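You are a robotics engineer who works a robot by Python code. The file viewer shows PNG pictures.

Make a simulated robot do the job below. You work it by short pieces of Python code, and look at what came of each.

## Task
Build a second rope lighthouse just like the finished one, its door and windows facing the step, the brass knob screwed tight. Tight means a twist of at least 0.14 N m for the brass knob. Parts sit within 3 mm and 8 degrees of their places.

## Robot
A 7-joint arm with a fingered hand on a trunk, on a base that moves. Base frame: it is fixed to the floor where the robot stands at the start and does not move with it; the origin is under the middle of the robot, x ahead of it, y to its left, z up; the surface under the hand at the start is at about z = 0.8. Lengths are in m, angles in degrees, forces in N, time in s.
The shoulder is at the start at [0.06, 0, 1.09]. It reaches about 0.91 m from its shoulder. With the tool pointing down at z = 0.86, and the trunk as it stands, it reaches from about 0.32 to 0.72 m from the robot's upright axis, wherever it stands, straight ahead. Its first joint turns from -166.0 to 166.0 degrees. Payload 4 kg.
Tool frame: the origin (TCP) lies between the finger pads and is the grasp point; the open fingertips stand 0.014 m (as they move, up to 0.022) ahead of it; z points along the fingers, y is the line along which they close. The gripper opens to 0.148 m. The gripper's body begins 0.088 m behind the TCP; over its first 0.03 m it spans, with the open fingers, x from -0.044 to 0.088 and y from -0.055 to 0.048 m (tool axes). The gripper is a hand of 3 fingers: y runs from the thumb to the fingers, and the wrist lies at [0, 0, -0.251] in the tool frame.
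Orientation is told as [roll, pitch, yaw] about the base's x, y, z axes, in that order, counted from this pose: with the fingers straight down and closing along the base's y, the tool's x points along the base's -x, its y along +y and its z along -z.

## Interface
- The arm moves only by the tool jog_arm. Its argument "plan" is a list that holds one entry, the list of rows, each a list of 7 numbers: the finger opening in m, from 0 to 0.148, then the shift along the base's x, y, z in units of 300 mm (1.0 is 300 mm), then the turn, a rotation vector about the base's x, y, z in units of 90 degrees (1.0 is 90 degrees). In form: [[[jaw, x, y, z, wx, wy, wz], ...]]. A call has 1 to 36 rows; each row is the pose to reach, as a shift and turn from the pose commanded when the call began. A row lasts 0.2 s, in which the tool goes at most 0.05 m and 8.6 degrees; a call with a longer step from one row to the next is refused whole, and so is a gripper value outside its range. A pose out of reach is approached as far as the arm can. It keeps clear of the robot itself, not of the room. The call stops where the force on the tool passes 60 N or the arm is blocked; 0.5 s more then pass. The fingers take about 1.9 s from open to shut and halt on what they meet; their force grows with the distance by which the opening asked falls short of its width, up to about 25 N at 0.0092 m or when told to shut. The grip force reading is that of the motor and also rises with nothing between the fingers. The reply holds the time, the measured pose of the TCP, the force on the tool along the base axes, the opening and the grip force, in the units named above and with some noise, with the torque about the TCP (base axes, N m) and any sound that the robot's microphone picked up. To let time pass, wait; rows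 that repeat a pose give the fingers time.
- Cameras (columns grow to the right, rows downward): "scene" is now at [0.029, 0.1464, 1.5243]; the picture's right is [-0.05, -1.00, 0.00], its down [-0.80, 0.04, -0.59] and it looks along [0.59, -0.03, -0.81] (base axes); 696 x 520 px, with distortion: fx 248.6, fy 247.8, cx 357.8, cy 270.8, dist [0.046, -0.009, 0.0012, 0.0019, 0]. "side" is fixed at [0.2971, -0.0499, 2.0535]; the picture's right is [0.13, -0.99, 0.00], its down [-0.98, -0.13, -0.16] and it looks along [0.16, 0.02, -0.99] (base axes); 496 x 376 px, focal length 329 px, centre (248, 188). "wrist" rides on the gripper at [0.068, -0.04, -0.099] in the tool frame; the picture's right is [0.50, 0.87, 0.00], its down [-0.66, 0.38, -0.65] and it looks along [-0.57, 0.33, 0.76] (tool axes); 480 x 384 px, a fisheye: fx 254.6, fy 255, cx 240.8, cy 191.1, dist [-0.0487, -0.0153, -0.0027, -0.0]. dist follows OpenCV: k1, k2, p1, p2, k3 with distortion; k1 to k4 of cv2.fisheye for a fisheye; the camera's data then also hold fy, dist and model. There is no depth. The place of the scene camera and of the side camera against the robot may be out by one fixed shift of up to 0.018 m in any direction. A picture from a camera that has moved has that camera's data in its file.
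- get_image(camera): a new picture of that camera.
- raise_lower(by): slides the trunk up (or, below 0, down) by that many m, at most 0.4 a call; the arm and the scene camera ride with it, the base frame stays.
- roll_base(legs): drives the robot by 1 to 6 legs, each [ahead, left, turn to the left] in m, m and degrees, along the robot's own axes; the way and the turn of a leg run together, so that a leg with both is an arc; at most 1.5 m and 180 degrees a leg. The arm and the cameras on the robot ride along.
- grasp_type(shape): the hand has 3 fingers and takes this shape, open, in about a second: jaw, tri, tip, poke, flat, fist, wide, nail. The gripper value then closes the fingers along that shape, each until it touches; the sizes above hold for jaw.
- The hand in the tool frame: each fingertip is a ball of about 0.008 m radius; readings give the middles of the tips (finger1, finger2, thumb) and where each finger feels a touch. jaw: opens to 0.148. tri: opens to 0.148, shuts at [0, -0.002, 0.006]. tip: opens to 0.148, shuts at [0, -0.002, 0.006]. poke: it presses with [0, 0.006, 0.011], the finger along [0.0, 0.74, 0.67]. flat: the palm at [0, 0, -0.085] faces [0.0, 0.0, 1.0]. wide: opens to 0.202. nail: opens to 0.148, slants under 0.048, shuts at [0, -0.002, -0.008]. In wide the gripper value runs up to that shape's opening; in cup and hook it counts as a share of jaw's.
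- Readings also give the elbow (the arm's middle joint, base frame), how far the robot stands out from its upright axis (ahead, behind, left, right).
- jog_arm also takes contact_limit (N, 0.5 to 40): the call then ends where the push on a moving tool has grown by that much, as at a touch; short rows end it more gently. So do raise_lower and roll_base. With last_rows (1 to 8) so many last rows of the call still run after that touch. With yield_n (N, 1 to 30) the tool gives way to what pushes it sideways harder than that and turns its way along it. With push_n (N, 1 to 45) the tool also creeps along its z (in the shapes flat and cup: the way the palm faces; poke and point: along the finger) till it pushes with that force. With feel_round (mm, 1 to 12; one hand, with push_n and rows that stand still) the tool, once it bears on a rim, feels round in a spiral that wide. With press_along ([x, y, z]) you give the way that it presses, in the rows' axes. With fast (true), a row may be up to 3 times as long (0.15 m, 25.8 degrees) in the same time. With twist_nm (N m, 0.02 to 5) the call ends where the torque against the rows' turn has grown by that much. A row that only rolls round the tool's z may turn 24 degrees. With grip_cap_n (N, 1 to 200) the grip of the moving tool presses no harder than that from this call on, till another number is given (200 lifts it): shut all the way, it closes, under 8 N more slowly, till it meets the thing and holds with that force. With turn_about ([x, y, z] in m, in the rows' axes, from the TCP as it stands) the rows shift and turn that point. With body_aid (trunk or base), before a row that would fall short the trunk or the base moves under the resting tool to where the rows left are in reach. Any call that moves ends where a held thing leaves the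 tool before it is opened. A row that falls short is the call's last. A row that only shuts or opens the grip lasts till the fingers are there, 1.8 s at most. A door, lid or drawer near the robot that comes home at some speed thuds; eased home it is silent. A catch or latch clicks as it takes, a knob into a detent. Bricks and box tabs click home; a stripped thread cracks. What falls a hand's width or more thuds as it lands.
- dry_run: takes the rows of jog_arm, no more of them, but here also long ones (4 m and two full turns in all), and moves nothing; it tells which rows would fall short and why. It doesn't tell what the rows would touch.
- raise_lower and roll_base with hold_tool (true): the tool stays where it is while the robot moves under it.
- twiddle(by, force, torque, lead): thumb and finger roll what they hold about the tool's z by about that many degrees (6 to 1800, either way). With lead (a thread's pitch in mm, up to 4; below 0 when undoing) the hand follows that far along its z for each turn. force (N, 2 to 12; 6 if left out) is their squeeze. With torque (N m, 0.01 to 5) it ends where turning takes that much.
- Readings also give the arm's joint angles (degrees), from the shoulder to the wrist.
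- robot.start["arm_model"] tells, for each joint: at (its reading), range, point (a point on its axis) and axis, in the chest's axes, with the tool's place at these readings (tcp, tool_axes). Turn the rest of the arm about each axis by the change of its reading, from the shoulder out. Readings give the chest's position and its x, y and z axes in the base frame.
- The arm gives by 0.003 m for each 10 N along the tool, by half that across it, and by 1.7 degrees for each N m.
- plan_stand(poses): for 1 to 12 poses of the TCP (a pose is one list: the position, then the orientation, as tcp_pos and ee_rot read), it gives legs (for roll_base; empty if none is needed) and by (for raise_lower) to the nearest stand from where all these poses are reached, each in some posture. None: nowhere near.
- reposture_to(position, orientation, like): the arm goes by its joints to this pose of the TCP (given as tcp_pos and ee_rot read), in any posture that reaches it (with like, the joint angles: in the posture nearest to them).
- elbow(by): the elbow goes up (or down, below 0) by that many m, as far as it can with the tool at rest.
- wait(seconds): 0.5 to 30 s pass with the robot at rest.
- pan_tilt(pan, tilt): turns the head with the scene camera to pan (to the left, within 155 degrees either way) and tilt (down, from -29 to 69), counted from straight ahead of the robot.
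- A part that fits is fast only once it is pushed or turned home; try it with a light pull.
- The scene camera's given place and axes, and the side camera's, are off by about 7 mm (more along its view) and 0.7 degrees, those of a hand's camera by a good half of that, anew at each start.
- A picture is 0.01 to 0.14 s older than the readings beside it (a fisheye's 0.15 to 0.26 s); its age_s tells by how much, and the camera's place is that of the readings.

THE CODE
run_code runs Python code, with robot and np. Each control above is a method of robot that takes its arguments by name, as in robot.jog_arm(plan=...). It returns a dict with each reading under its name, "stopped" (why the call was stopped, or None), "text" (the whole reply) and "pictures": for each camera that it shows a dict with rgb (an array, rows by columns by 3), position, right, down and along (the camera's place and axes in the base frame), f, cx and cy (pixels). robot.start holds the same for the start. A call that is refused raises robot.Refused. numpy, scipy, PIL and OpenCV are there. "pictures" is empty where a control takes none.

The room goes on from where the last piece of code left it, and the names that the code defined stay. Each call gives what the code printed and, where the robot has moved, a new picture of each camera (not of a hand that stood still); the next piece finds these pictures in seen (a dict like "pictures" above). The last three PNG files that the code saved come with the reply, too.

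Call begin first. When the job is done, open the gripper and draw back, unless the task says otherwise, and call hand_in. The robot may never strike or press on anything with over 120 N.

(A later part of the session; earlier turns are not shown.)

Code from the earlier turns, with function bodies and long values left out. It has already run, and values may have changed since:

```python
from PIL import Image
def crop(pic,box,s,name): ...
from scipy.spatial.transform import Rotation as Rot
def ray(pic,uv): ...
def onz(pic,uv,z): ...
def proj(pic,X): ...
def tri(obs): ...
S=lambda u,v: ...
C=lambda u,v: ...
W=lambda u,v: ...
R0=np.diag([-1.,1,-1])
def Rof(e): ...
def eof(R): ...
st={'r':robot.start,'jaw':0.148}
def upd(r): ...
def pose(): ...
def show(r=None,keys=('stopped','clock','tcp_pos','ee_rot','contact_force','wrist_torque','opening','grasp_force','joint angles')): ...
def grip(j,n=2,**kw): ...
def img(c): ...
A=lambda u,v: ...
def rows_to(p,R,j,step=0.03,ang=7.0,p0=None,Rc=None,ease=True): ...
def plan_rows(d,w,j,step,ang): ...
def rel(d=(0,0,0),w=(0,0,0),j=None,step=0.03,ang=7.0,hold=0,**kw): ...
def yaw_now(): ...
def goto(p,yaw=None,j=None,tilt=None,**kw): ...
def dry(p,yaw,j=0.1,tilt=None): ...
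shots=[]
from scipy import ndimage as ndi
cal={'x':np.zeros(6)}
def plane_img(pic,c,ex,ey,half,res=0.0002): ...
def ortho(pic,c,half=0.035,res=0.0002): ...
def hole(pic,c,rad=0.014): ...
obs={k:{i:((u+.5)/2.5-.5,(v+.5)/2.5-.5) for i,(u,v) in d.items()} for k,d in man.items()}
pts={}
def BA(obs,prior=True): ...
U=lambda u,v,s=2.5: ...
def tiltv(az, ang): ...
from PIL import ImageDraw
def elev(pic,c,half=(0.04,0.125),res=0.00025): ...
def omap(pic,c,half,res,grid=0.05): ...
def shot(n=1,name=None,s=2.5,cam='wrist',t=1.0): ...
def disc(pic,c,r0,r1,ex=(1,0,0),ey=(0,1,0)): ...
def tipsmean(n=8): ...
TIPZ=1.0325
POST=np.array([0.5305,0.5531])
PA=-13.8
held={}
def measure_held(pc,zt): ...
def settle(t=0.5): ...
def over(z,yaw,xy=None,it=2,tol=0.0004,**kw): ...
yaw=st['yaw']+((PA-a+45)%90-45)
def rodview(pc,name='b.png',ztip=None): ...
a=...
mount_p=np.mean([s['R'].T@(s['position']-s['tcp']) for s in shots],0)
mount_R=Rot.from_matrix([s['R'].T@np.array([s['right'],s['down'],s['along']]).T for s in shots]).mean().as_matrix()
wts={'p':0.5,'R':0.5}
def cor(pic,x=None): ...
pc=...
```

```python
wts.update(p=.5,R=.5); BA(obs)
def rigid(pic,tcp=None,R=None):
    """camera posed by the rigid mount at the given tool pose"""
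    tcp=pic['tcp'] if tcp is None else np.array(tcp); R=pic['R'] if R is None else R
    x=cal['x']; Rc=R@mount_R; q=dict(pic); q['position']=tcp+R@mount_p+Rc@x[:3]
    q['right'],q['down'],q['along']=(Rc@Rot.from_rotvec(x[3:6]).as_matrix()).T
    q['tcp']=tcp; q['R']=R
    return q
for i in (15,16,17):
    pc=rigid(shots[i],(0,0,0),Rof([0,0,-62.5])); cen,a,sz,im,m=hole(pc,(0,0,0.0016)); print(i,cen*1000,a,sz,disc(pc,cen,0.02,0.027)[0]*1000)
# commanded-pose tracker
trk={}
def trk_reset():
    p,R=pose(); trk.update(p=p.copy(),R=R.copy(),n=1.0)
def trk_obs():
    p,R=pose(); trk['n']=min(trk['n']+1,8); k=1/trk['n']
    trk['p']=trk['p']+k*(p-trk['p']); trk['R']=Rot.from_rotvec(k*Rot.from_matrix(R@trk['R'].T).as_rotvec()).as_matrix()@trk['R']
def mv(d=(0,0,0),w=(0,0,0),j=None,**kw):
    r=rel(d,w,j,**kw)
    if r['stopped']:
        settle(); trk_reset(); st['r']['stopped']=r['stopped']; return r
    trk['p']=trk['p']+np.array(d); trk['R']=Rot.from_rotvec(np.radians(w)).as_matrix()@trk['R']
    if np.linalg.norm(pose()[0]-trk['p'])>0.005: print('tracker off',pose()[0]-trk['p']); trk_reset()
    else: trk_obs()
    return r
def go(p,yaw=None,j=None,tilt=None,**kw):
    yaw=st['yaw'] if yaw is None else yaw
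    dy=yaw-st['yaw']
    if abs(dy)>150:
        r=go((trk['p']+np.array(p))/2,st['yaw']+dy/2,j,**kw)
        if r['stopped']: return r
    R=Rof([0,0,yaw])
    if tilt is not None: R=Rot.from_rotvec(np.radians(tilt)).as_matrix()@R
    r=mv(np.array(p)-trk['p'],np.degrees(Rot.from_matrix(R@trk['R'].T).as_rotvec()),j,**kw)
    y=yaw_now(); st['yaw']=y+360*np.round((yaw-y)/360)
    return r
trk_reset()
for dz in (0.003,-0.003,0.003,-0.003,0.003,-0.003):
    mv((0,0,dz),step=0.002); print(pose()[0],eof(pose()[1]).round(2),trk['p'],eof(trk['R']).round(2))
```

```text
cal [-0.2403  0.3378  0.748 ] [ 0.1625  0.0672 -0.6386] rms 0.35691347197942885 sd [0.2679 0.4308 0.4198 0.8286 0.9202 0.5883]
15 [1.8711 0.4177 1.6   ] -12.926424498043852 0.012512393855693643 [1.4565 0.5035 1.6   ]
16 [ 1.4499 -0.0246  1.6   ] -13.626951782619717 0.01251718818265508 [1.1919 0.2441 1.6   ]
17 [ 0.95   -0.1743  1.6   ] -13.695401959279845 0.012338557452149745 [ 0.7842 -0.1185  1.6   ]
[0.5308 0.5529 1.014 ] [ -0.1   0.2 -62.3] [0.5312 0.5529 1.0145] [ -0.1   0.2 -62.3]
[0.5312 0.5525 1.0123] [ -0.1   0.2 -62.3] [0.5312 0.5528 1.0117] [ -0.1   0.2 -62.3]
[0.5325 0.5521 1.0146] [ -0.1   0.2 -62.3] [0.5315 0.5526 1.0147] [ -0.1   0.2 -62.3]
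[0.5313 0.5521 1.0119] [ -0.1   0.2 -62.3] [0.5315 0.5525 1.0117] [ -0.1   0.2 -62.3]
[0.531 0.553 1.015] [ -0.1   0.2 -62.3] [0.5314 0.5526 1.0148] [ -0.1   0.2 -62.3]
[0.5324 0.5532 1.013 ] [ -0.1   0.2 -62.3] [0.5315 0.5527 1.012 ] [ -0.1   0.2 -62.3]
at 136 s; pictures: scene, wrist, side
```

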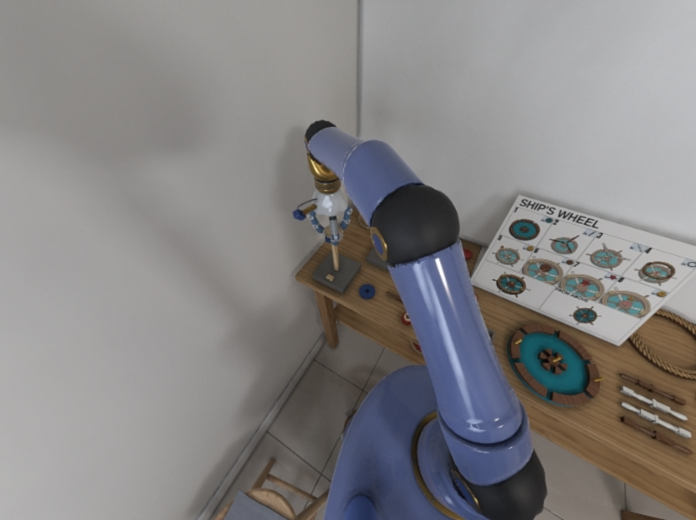

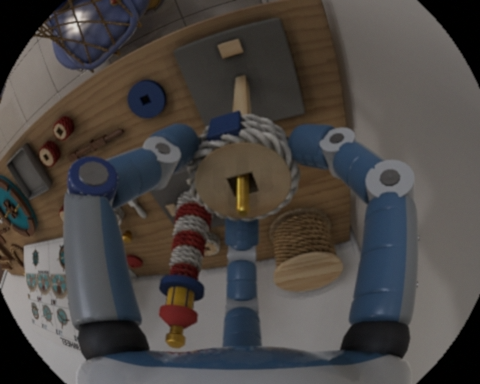

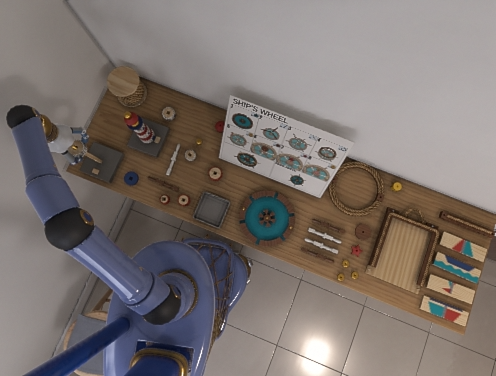

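```python
def camframe():
    c=mount_p.copy(); c[2]=0; u=-c/np.linalg.norm(c); v=np.cross([0,0,-1.],u)  # tool frame: u away from camera, v to its left seen from above
    return u,v
UU,VV=camframe()
def tcam(pic): return rigid(pic,(0,0,0),np.eye(3))
def rodfit(pic,zlo,zhi,ret=False):
    """vertical plane through tool axis facing the camera; heights above TCP; returns lateral offset, width, apparent tip height"""
    pc=tcam(pic); res=0.00005; zc=(zlo+zhi)/2
    im,X=plane_img(pc,(0,0,-zc),VV,(0,0,-1),(0.008,(zhi-zlo)/2),res); f=im.astype(float)+2
    y=ndi.gaussian_filter((f[...,1]-f[...,2])/(f[...,1]+f[...,2]),3)
    return im,y
rec=[]; ims=[]
for k,dz in enumerate((0.003,-0.003,0.003,-0.003,0.003,-0.003,0.003,-0.003)):
    mv((0,0,dz),step=0.002); pc=shot(t=0.6); s=shots[-1]
    im,y=rodfit(s,0.0,0.03); ims.append(im)
    h=int((0.03-0.011)/0.00005); prof=y[h-40:h+40].mean(0); th=(prof.max()+np.median(np.r_[prof[:30],prof[-30:]]))/2; idx=np.where(prof>th)[0]
    lat=((idx[0]+idx[-1])/2-160)*0.05; wd=(idx[-1]-idx[0])*0.05
    col=y[:,int((idx[0]+idx[-1])/2)-15:int((idx[0]+idx[-1])/2)+15].mean(1); top=30-np.where(col>th)[0][0]*0.05
    vb=s['R']@VV; ub=s['R']@UU
    p2=s['position']-s['R']@mount_p
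    rec.append((lat,wd,top,(np.r_[POST,0]-s['tcp'])@vb*1000,(np.r_[POST,0]-p2)@vb*1000,(np.r_[POST,0]-s['tcp'])@ub*1000,(np.r_[POST,0]-p2)@ub*1000,(TIPZ-s['tcp'][2])*1000,(TIPZ-p2[2])*1000))
print(np.array(rec).round(2))
Image.fromarray(np.hstack(ims[:4])).save('a.png')
```

```text
shot 19 [0.5301 0.5528 1.0156] [ -0.1   0.2 -62.3]
shot 20 [0.5311 0.5531 1.0119] [ -0.1   0.2 -62.3]
shot 21 [0.5311 0.5534 1.0148] [ -0.1   0.2 -62.3]
shot 22 [0.5328 0.5527 1.0117] [ -0.1   0.2 -62.3]
shot 23 [0.5314 0.5534 1.0146] [ -0.1   0.2 -62.3]
shot 24 [0.5314 0.5523 1.0119] [ -0.1   0.2 -62.3]
shot 25 [0.5308 0.5534 1.0143] [ -0.1   0.2 -62.3]
shot 26 [0.5308 0.5525 1.0116] [ -0.1   0.2 -62.3]
[[ 0.22  6.65 21.15  0.22  0.54  4.13  3.4  16.9  17.47]
 [ 0.15  6.5  23.6  -0.57 -0.08  3.43  3.9  20.6  21.37]
 [ 0.12  6.25 21.1  -0.82 -0.41  3.6   2.82 17.7  17.87]
 [ 0.1   6.6  23.05 -1.13  0.17  1.78  2.8  20.8  20.37]
 [ 0.18  6.75 20.95 -0.98 -0.41  3.35  2.82 17.9  18.87]
 [-0.12  6.45 23.4  -0.05 -0.32  2.75  2.4  20.6  20.97]
 [ 0.4   6.7  20.65 -0.66  0.51  3.86  3.54 18.2  17.27]
 [ 0.4   6.7  23.85  0.1  -0.54  3.37  2.42 20.9  20.67]]
at 146 s; pictures: scene, wrist, side, a.png
```

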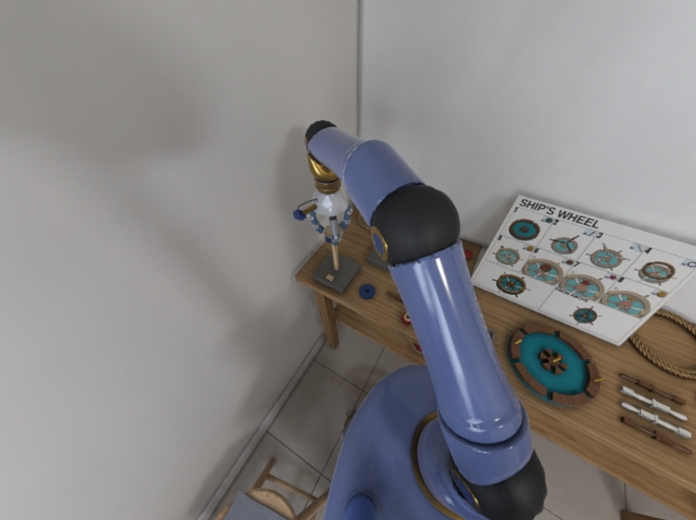

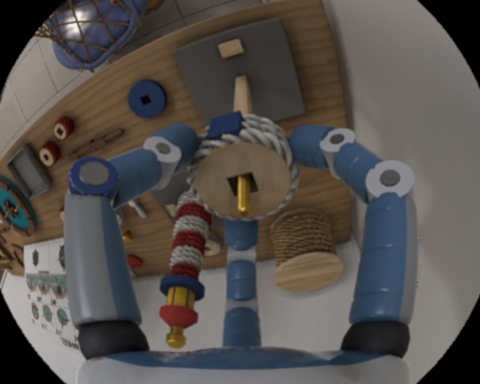

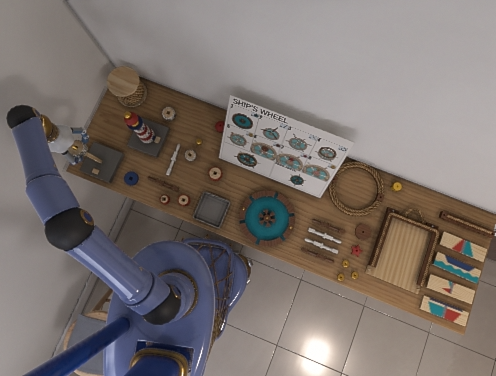

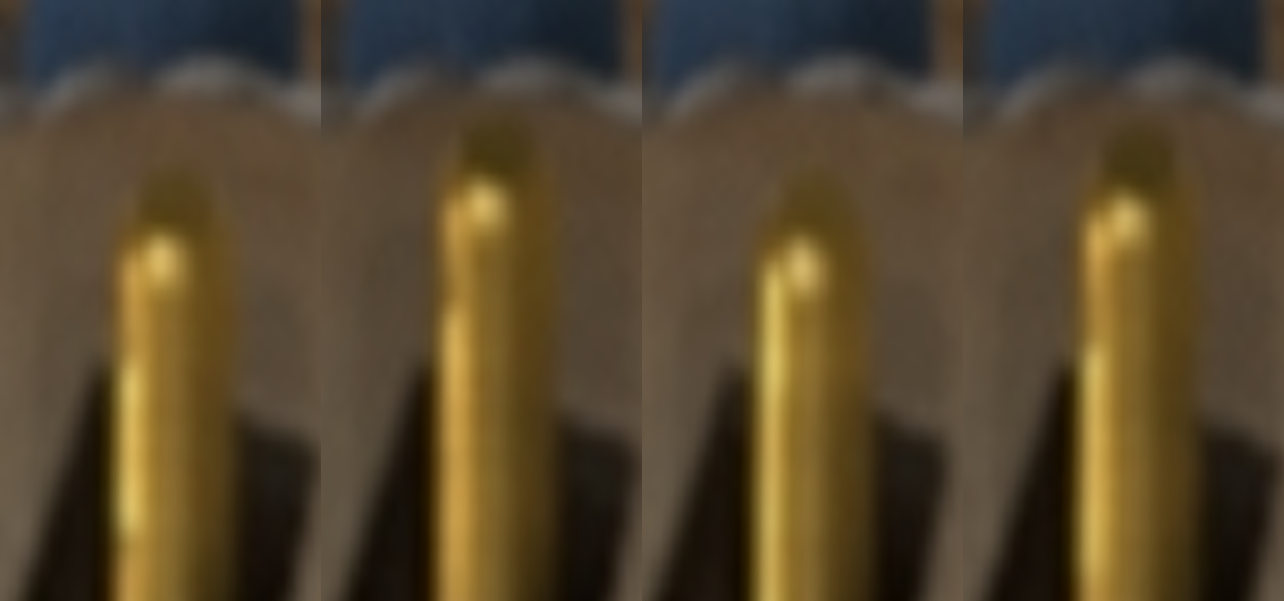

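```python
def ub(): return trk['R']@UU
def vb(): return trk['R']@VV
go(trk['p']-0.0008*ub()+[0,0,-0.006],-62.6,step=0.002)
print(trk['p'])
r=mv((0,0,-0.012),step=0.0007,contact_limit=2.0); show(r)
r=settle(1.0); show(r)
pc=shot(name='a.png')
```

```text
[0.531  0.5533 1.0057]
STOPPED: stopped in row 11: the held thing left the tool; the commanded pose is now the measured one
stopped=stopped in row 11: the held thing left the tool; the commanded pose is now the measured one; clock=150.3; tcp_pos=[0.5314, 0.5522, 0.9995]; ee_rot=[0.4, 0.1, -62.8]; contact_force=[0.2, -0.2, -0.3]; wrist_torque=[-0.01, 0.01, 0.02]; opening=0.0263; grasp_force=0.1; joint angles=[-45.5, 41.3, -6.8, 67.4, 4.7, 71.1, 11.7]
stopped=None; clock=152.0; tcp_pos=[0.5313, 0.5522, 0.9992]; ee_rot=[0.4, 0.1, -62.8]; contact_force=[0.2, -0.3, 0.7]; wrist_torque=[-0.01, -0.01, 0.0]; opening=0.0; grasp_force=7.4; joint angles=[-45.5, 41.4, -6.8, 67.4, 4.7, 71.1, 11.7]
shot 27 [0.5313 0.5522 0.9992] [  0.4   0.1 -62.8]
at 153 s; pictures: scene, wrist, side, a.png
```

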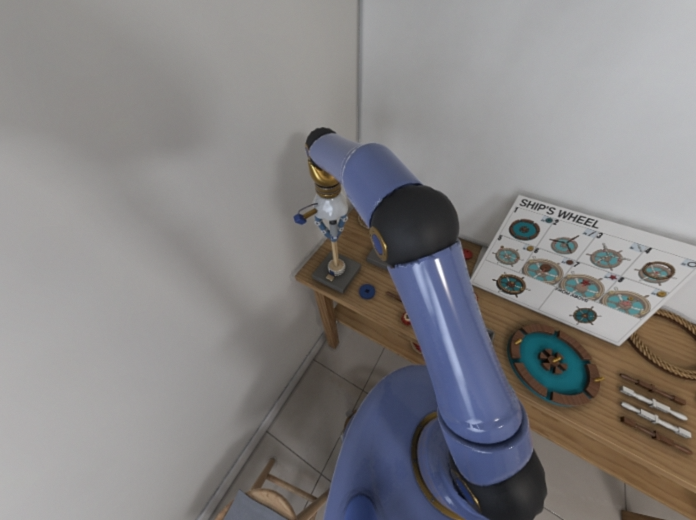

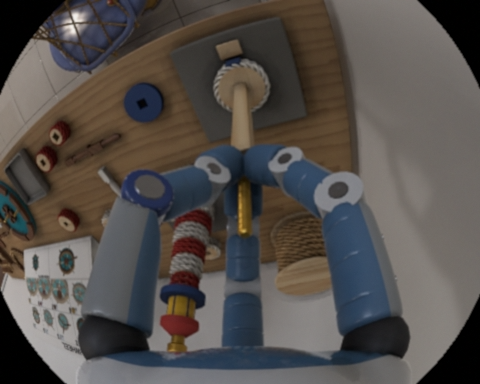

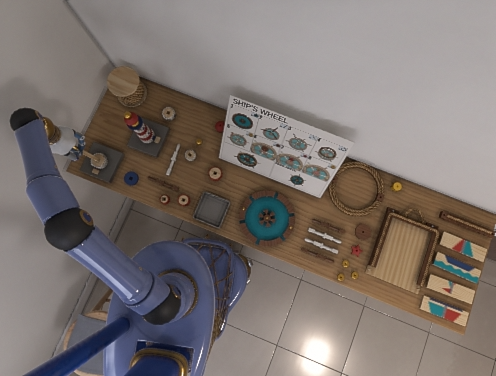

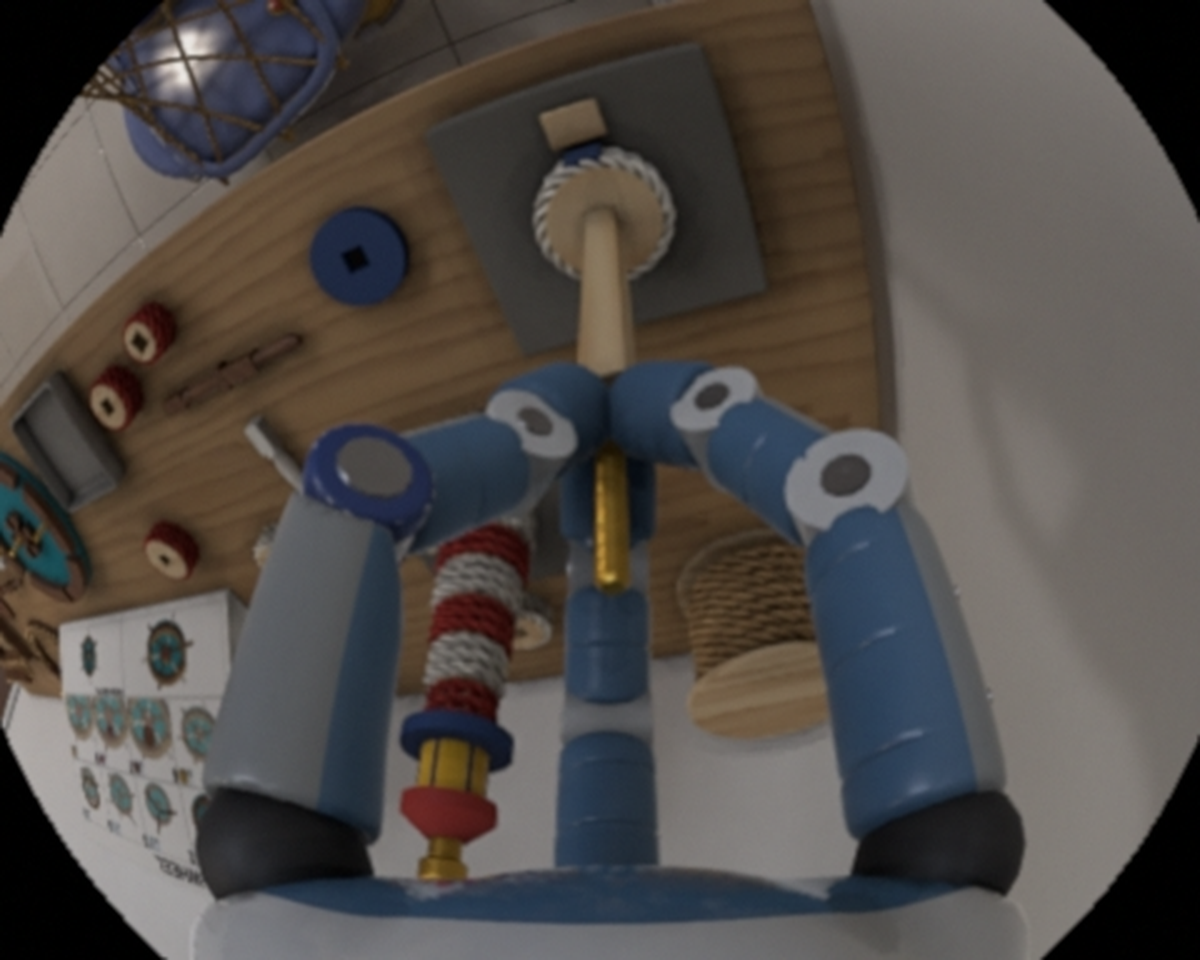

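```python
print(st['r']['text'])
grip(0.07,3); trk_reset()
mv((0,0,0.075),step=0.012); show()
pc=shot(name='a.png')
Image.fromarray(ortho(pc,(*POST,0.822),0.09,0.0002)[0]).save('c.png')
Image.fromarray(np.hstack([elev(pc,(*POST,0.85),(0.05,0.06),0.0002),elev(cor(shots[27]),(*POST,0.85),(0.05,0.06),0.0002)])).save('b.png')
```

```text
clock: 153.0
tcp_pos: [0.5313, 0.5522, 0.9992]
ee_rot: [0.4, 0.1, -62.8]
contact_force: [-1.4, -1.3, 0.0]
mean force: [-0.75, -0.11, -0.2]
wrist_torque: [0.03, 0.04, 0.01]
opening: 0.0
grasp_force: 7.0
shape: jaw
fingertips: [[0.0072, 0.0043, 0.0056], [-0.0074, 0.005, 0.0052], [-0.0005, -0.008, 0.0061]]
touch: [[0.0019, 0.0025, 0.0064], [-0.0039, 0.001, 0.0061], [-0.0002, -0.0019, 0.0054]]
joint angles: [-45.5, 41.4, -6.8, 67.4, 4.7, 71.1, 11.7]
elbow: [0.2834, 0.3493, 1.3206]
trunk travel left (down, up): [-0.526, 0.064]
robot x, y, heading: [0.0439, 0.1724, -0.0]
stands out: [0.537, 0.33, 0.445, 0.304]
chest position: [0.0452, 0.1748, 1.0917]
chest axes: [[1.0, 0.0, -0.0001], [0.0, 1.0, -0.0002], [0.0001, 0.0002, 1.0]]
head pan, tilt: [15.0, 55.0]
stopped=None; clock=157.2; tcp_pos=[0.5309, 0.5529, 1.0765]; ee_rot=[0.5, 0.1, -62.8]; contact_force=[-0.6, 0.8, 0.4]; wrist_torque=[0.01, 0.01, 0.01]; opening=0.0699; grasp_force=0.0; joint angles=[-45.1, 39.5, -6.6, 57.2, 4.2, 83.1, 12.3]
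shot 28 [0.531  0.553  1.0762] [  0.5   0.1 -62.8]
at 158 s; pictures: scene, wrist, side, a.png, c.png, b.png
```

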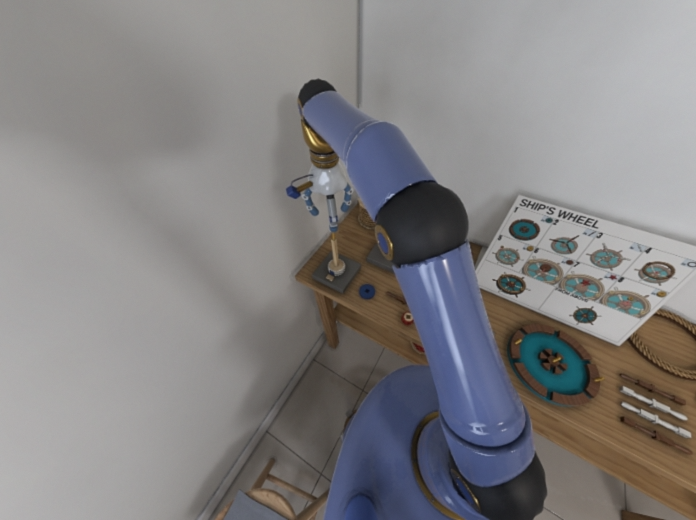

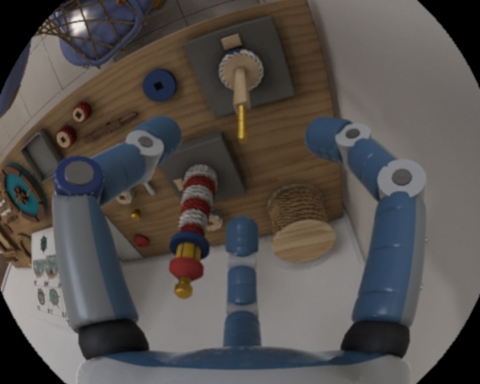

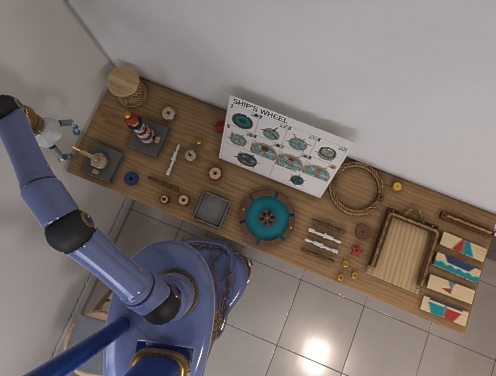

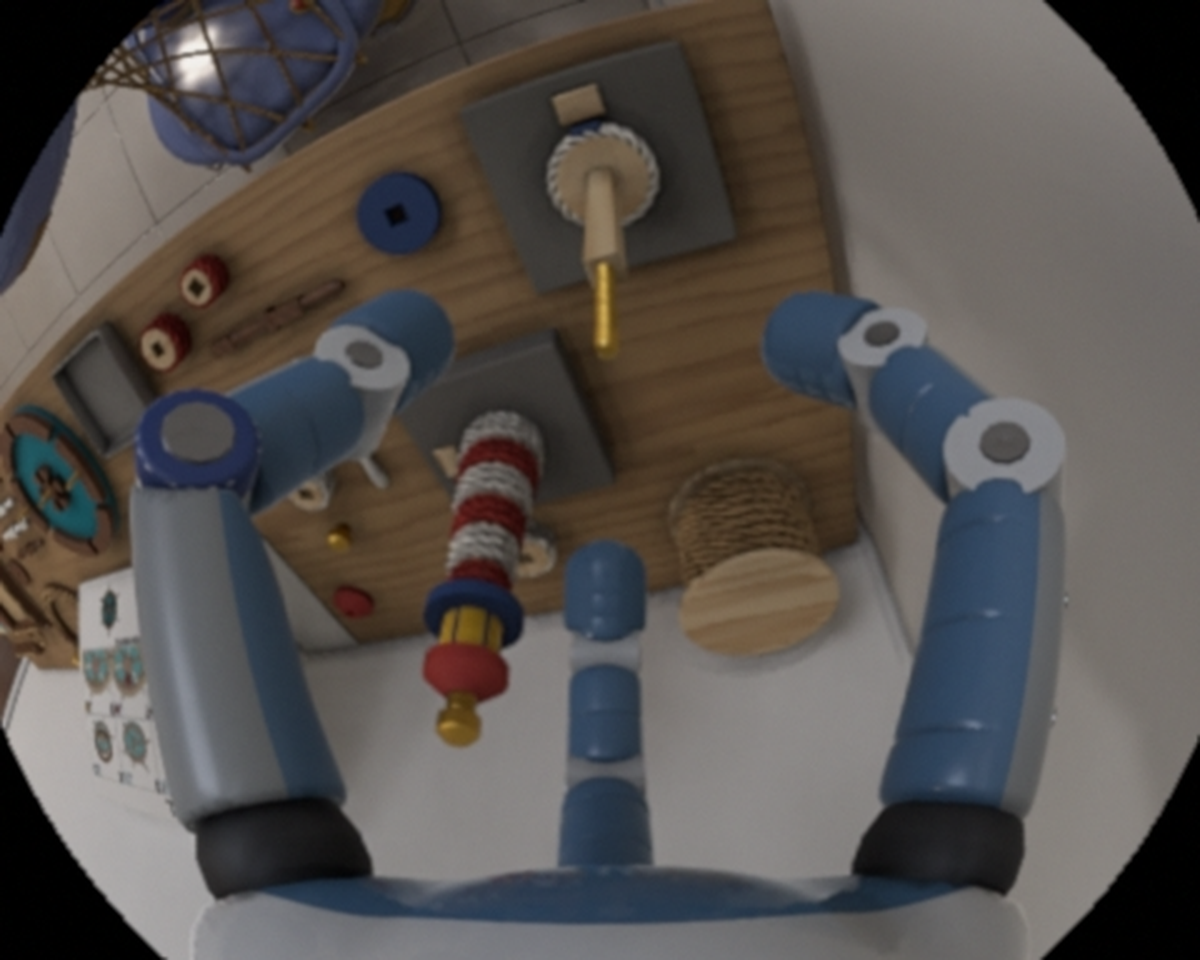

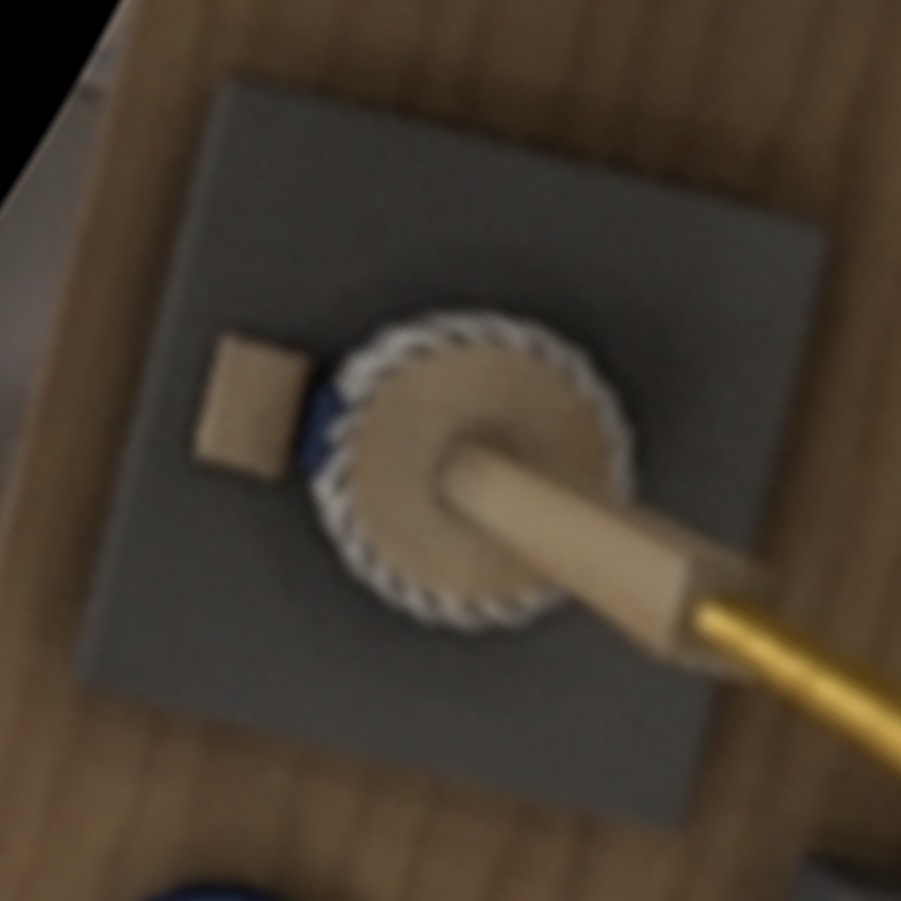

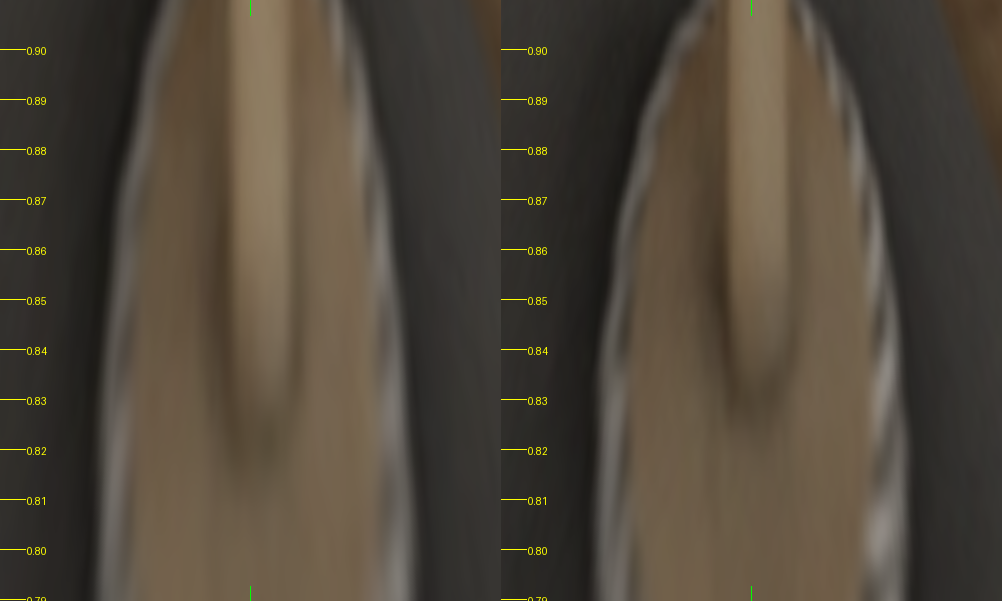

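```python
_upd0=upd
def upd(r):
    st['r']=r
    for l in r['text'].split('\n'):
        if any(w in l.lower() for w in ('sound','heard','thud','click','crack','microphone')): print('>>',l)
    return r
RZ=0.8244
def pick(k,yaw,D,zg=0.8185,ztop=RZ,wide=0.024,sq=0.007,cap=12,zh=0.875):
    c=pts[k].copy(); c[2]=ztop
    r=go((c[0],c[1],max(zh+0.04,trk['p'][2]-0.05) if False else zh+0.04),yaw,j=D+wide)
    r=go((c[0],c[1],zh),yaw,step=0.015)
    pc=shot(t=0.6); cen,a,sz,im,m=hole(rigid(shots[-1],trk['p'],trk['R']),c); print('hover',cen,round(a,1),round(sz*1000,1))
    if np.linalg.norm(cen-c)>0.004: print('far from the expected'); return False
    r=go((cen[0],cen[1],ztop+0.02),yaw,step=0.012)
    r=go((cen[0],cen[1],zg),yaw,step=0.005,contact_limit=3)
    if r['stopped']: return False
    pc=shot(t=0.6); cen,a,sz,im,m=hole(rigid(shots[-1],trk['p'],trk['R']),c); print('down',cen-trk['p'],round(a,1),round(sz*1000,1))
    held['zt']=-(ztop-trk['p'][2])
    r=grip(D-sq-0.003,4,grip_cap_n=cap); show(r); print(r.get('touch'))
    return True
def inhand(name=None):
    pc=shot(t=0.6,name=name); pc=rigid(shots[-1],(0,0,0),Rof([0,0,0]))
    cen,a,sz,im,m=hole(pc,(0,0,-held['zt'])); held['off']=R0.T@cen; held['ang']=a
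    print('in hand: u,v (mm)',round(held['off']@UU*1000,2),round(held['off']@VV*1000,2),'angle',round(a,1),'size',round(sz*1000,2))
go((0.50,0.45,1.10),-40); go((0.51,0.22,1.0),0,j=0.075)
ok=pick('r1',0,0.052)
if ok:
    inhand(); mv((0,0,0.03),step=0.008); show(); inhand('a.png'); print(tipsmean(4))
```

```text
shot 29 [0.5444 0.1124 0.8766] [ 0.  -0.2  0. ]
hover [0.5444 0.1138 0.8244] -9.2 12.3
shot 30 [0.544  0.1145 0.8187] [ 0.  -0.1  0. ]
down [ 0.0008 -0.0004  0.0059] -8.9 12.4
stopped=None; clock=171.1; tcp_pos=[0.544, 0.1144, 0.8186]; ee_rot=[0.0, -0.1, 0.0]; contact_force=[0.3, 0.4, -1.4]; wrist_torque=[0.0, -0.01, 0.0]; opening=0.0502; grasp_force=12.4; joint angles=[2.9, 39.7, -6.0, 109.0, 7.4, 31.5, -103.8]
[[0.0232, 0.0133, 0.0052], [-0.0234, 0.0135, 0.0047], [0.0002, -0.0261, 0.005]]
shot 31 [0.544  0.1145 0.8186] [ 0.  -0.1  0. ]
in hand: u,v (mm) 0.95 0.93 angle -8.8 size 12.58
stopped=None; clock=173.2; tcp_pos=[0.5435, 0.1127, 0.8478]; ee_rot=[0.0, -0.2, 0.0]; contact_force=[0.1, 0.4, -0.6]; wrist_torque=[0.03, 0.02, -0.01]; opening=0.0502; grasp_force=11.8; joint angles=[2.6, 35.8, -6.4, 109.2, 6.5, 35.2, -103.1]
shot 32 [0.5436 0.1127 0.8476] [ 0.  -0.1  0. ]
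in hand: u,v (mm) 0.93 0.93 angle -8.8 size 12.51
(array([[ 0.0274,  0.0163,  0.0048],
       [-0.0279,  0.0162,  0.0054],
       [-0.0006, -0.0322,  0.0049]]), array([-0.0002, -0.0001]), np.float64(0.03211560007207714))
at 176 s; pictures: scene, wrist, side, a.png
```

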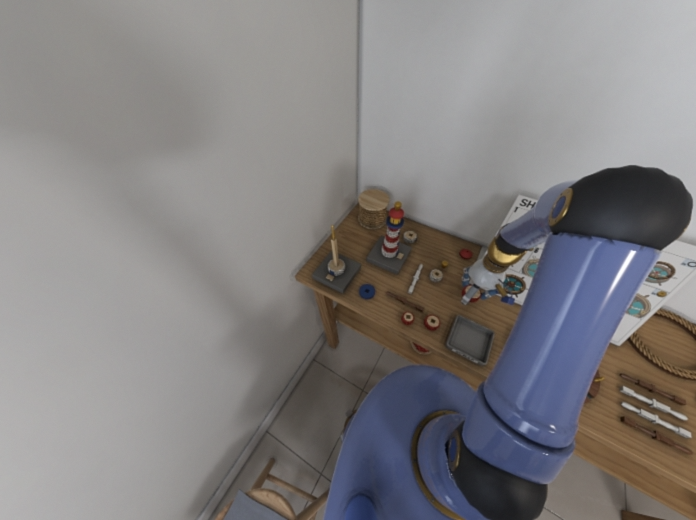

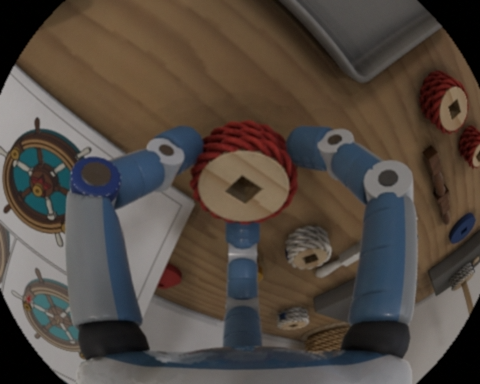

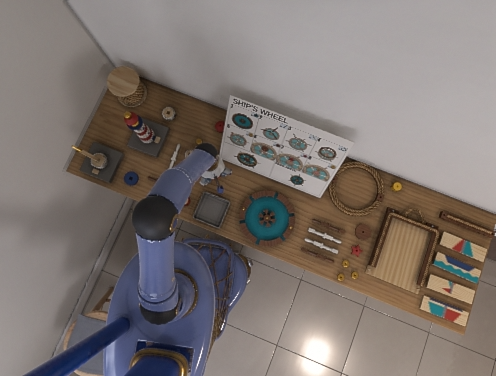

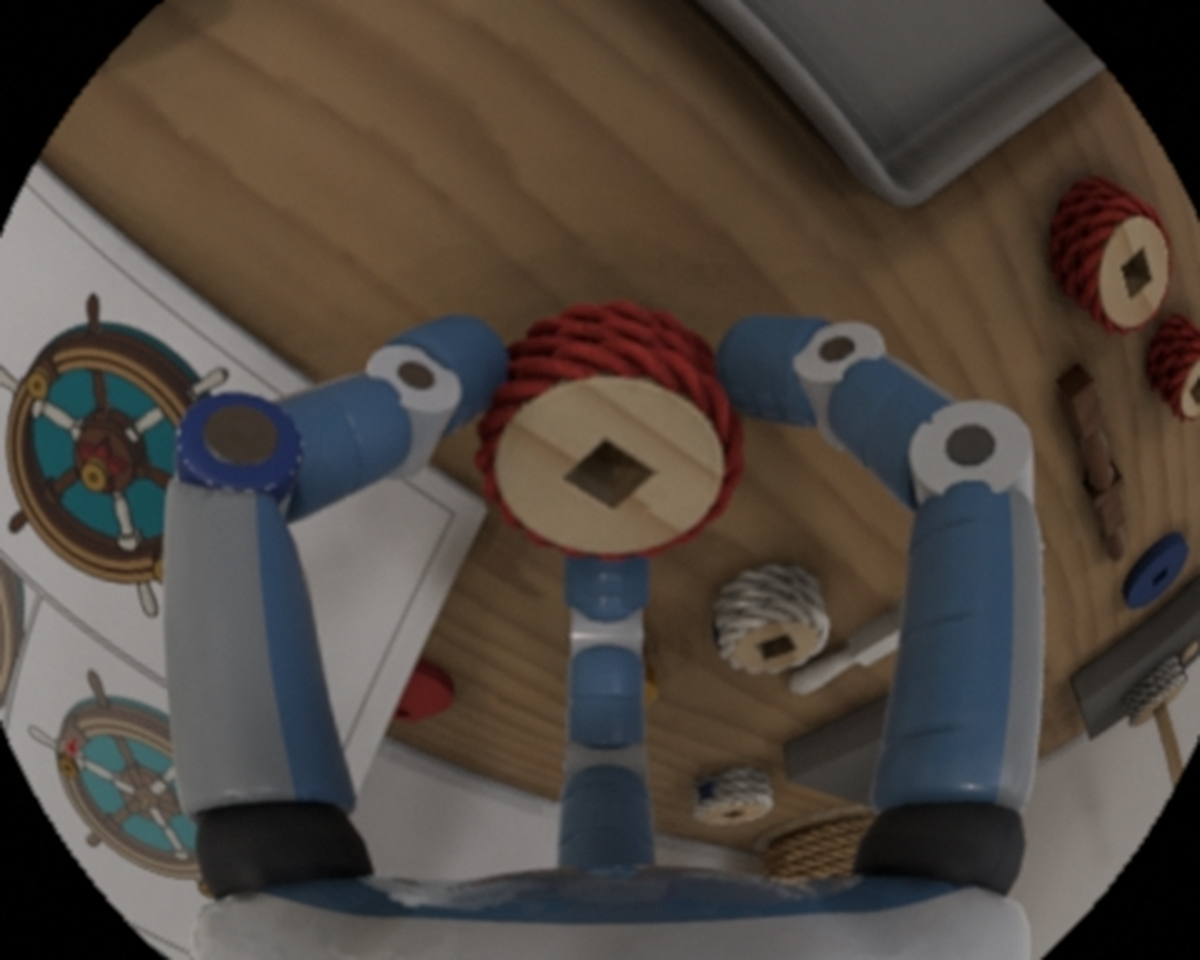

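```python
POST=np.array([0.5308,0.5530])
def over(z,yaw,**kw):
    o=Rof([0,0,yaw])@held['off']; return go((POST[0]-o[0],POST[1]-o[1],z),yaw,**kw)
def rodmeas(name='b.png'):
    pc=shot(t=0.7,name='a.png'); s=shots[-1]; hz=-held['zt']; tip=1.034-trk['p'][2]
    lo=hz-0.012; hi=tip+0.008; im,y=rodfit(s,lo,hi)
    h=int((hi-(hz+0.6*(tip-hz)))/0.00005); prof=y[h-30:h+30].mean(0); th=(prof.max()+np.median(np.r_[prof[:30],prof[-30:]]))/2
    lab,_=ndi.label(prof>th); idx=np.where(lab==lab[prof.argmax()])[0]; mid=(idx[0]+idx[-1])/2
    lat=(mid-160)*0.05; col=y[:,int(mid)-15:int(mid)+15].mean(1); k=h
    while k>0 and col[k]>th: k-=1
    top=hi*1000-k*0.05; dl=np.arctan2(99.6-top,79); rho=(top-3*(1/np.cos(dl)-1)-tip*1000)/np.tan(dl)
    du=rho-held['off']@UU*1000; dv=lat-held['off']@VV*1000
    print(f'rod u,v {rho:.2f} {lat:.2f} width {(idx[-1]-idx[0])*0.05:.1f}; rod minus hole u,v {du:.2f} {dv:.2f}; rod in base',(trk['p']+ub()*rho/1000+vb()*lat/1000)[:2],'tcp',trk['p'],eof(trk['R']).round(2))
    I=Image.fromarray(im); d=ImageDraw.Draw(I); d.line([(0,k),(320,k)],fill=(0,255,0)); d.line([(idx[0],0),(idx[0],h)],fill=(0,255,0)); d.line([(idx[-1],0),(idx[-1],h)],fill=(0,255,0))
    pt=rigid(s,(0,0,0),Rof([0,0,0])); c=R0@held['off']; J=Image.fromarray(ortho(pt,c,0.015,0.00005)[0]); d=ImageDraw.Draw(J)
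    ang=np.radians(held['ang']+45+90*np.arange(5)); d.line([(300+125*1.414*np.cos(t),300-125*1.414*np.sin(t)) for t in ang],fill=(255,0,0))
    O=Image.new('RGB',(I.width+J.width,max(I.height,J.height))); O.paste(I,(0,0)); O.paste(J,(I.width,0)); O.save(name)
    return du/1000,dv/1000
def carry(yaw):
    go((0.50,0.30,1.10),(st['yaw']+yaw)/2); over(1.10,yaw); inhand()
    over(1.06,yaw,step=0.015)
    r=over(1.005+held['zt']+0.004,yaw,step=0.005,contact_limit=2.0); show(r)
    return r
go((0.53,0.14,0.93),0)
yaw=PA-held['ang']; print(yaw)
carry(yaw); du,dv=rodmeas()
```

```text
-4.985902384129494
shot 33 [0.5309 0.5517 1.0999] [-0.1 -0.1 -5. ]
in hand: u,v (mm) 0.99 1.35 angle -8.4 size 12.32
stopped=None; clock=186.5; tcp_pos=[0.5312, 0.5523, 1.0033]; ee_rot=[-0.1, -0.1, -5.0]; contact_force=[0.3, 0.1, -0.6]; wrist_torque=[-0.03, 0.0, 0.02]; opening=0.05; grasp_force=12.1; joint angles=[-40.5, 41.5, 2.0, 66.3, -1.5, 72.3, -42.5]
shot 34 [0.5312 0.5522 1.0035] [-0.1 -0.1 -5. ]
rod u,v 0.36 2.08 width 5.5; rod minus hole u,v -0.63 0.73; rod in base [0.53   0.5535] tcp [0.5306 0.5515 1.0031] [-0.01 -0.01 -4.99]
at 187 s; pictures: scene, wrist, side, a.png, b.png
```

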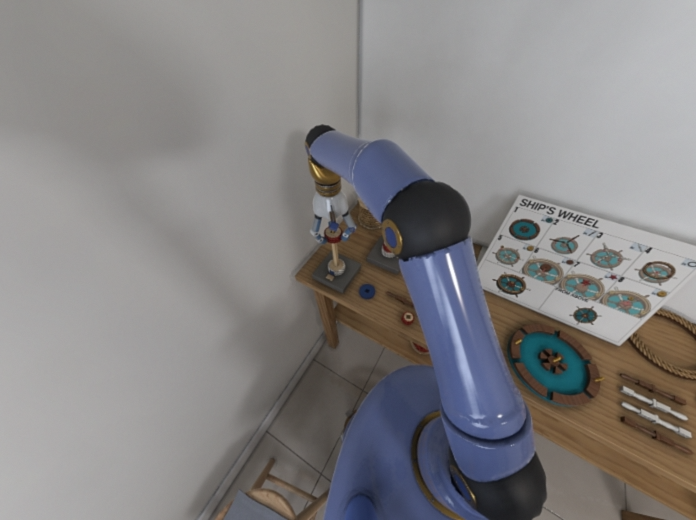

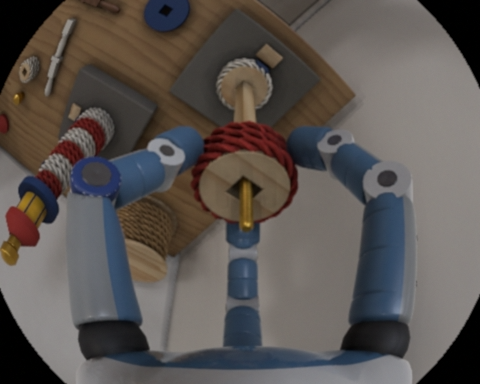

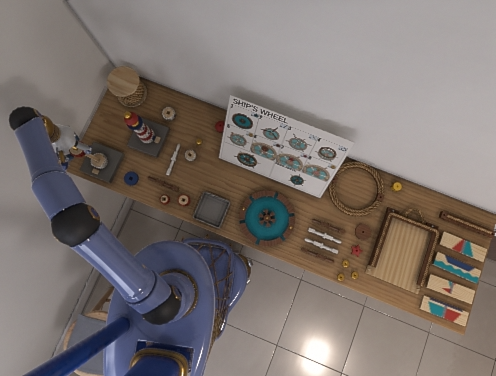

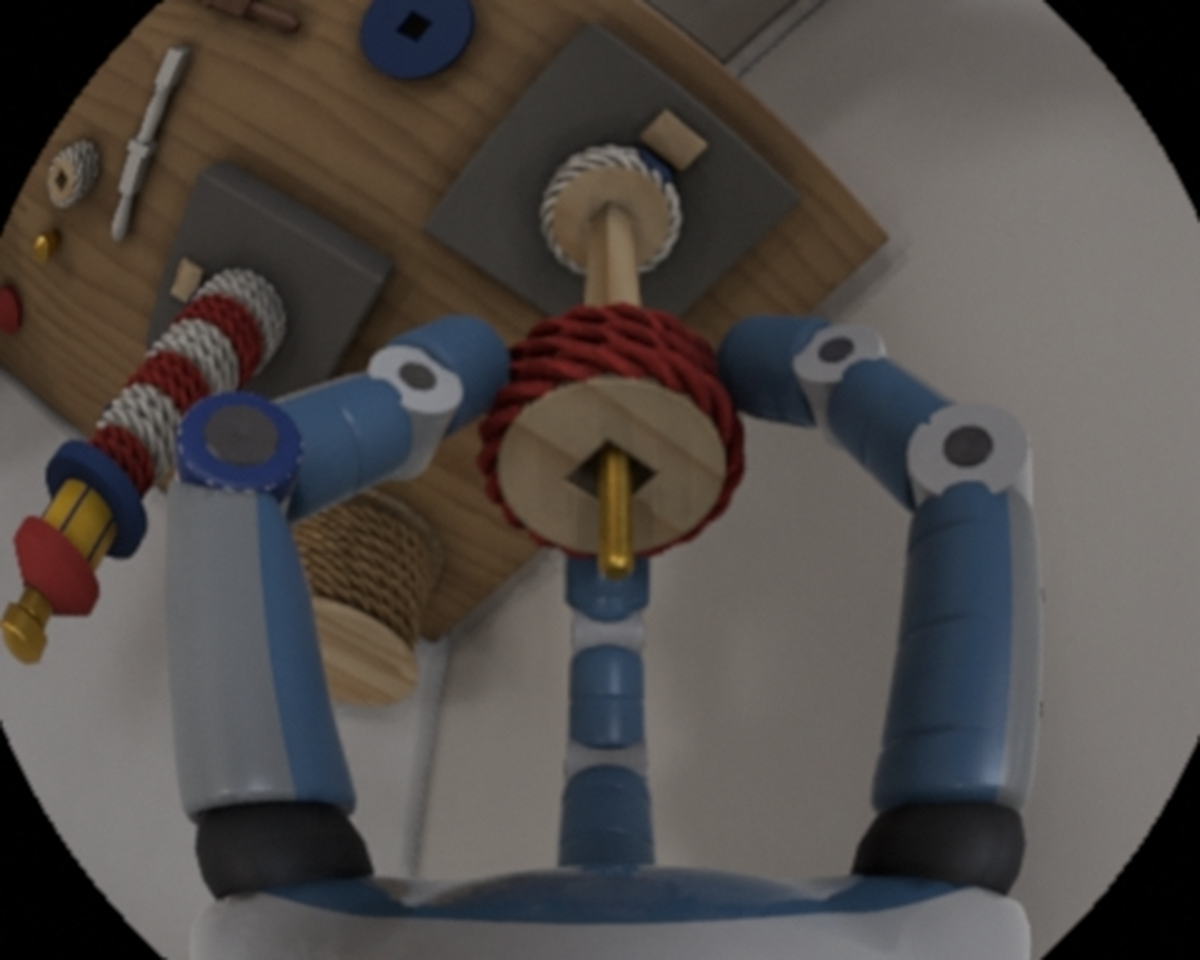

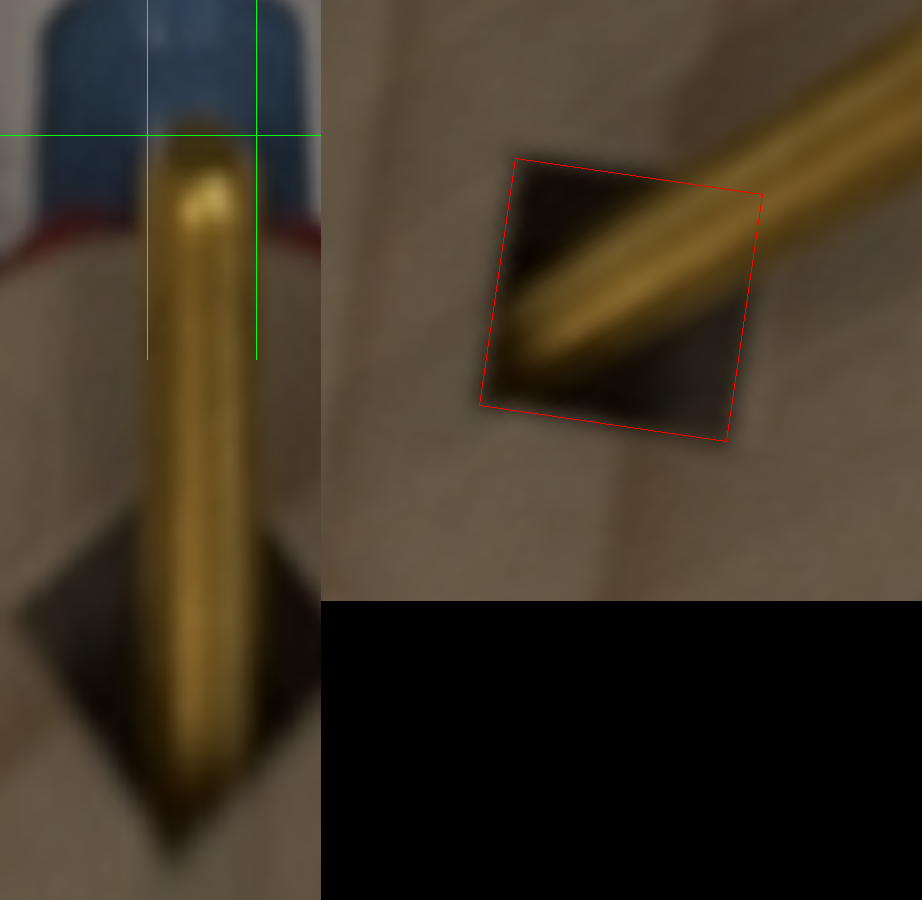

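```python
mv(-0.0003*ub()+0.00065*vb(),hold=1); du,dv=rodmeas()
r=mv((0,0,-0.015),step=0.0007,contact_limit=2.0); show(r)
pc=shot(name='c.png'); show()
```

```text
shot 35 [0.5308 0.5523 1.0036] [-0.1 -0.1 -5. ]
rod u,v 1.51 1.75 width 5.3; rod minus hole u,v 0.52 0.40; rod in base [0.5307 0.5542] tcp [0.5301 0.552  1.0032] [-0.02 -0.02 -4.99]
stopped=None; clock=193.7; tcp_pos=[0.5307, 0.5523, 0.9885]; ee_rot=[-0.1, -0.1, -5.0]; contact_force=[-0.6, -0.6, -0.2]; wrist_torque=[-0.04, 0.0, -0.01]; opening=0.05; grasp_force=12.0; joint angles=[-40.5, 42.1, 2.1, 68.0, -1.6, 70.0, -42.3]
shot 36 [0.5307 0.5522 0.9886] [-0.1 -0.1 -5. ]
stopped=None; clock=194.7; tcp_pos=[0.5307, 0.5522, 0.9886]; ee_rot=[-0.1, -0.1, -5.0]; contact_force=[-0.1, -0.1, -1.0]; wrist_torque=[0.02, -0.01, 0.0]; opening=0.05; grasp_force=11.5; joint angles=[-40.5, 42.1, 2.1, 68.0, -1.6, 70.0, -42.3]
at 195 s; pictures: scene, wrist, side, a.png, b.png, c.png
```

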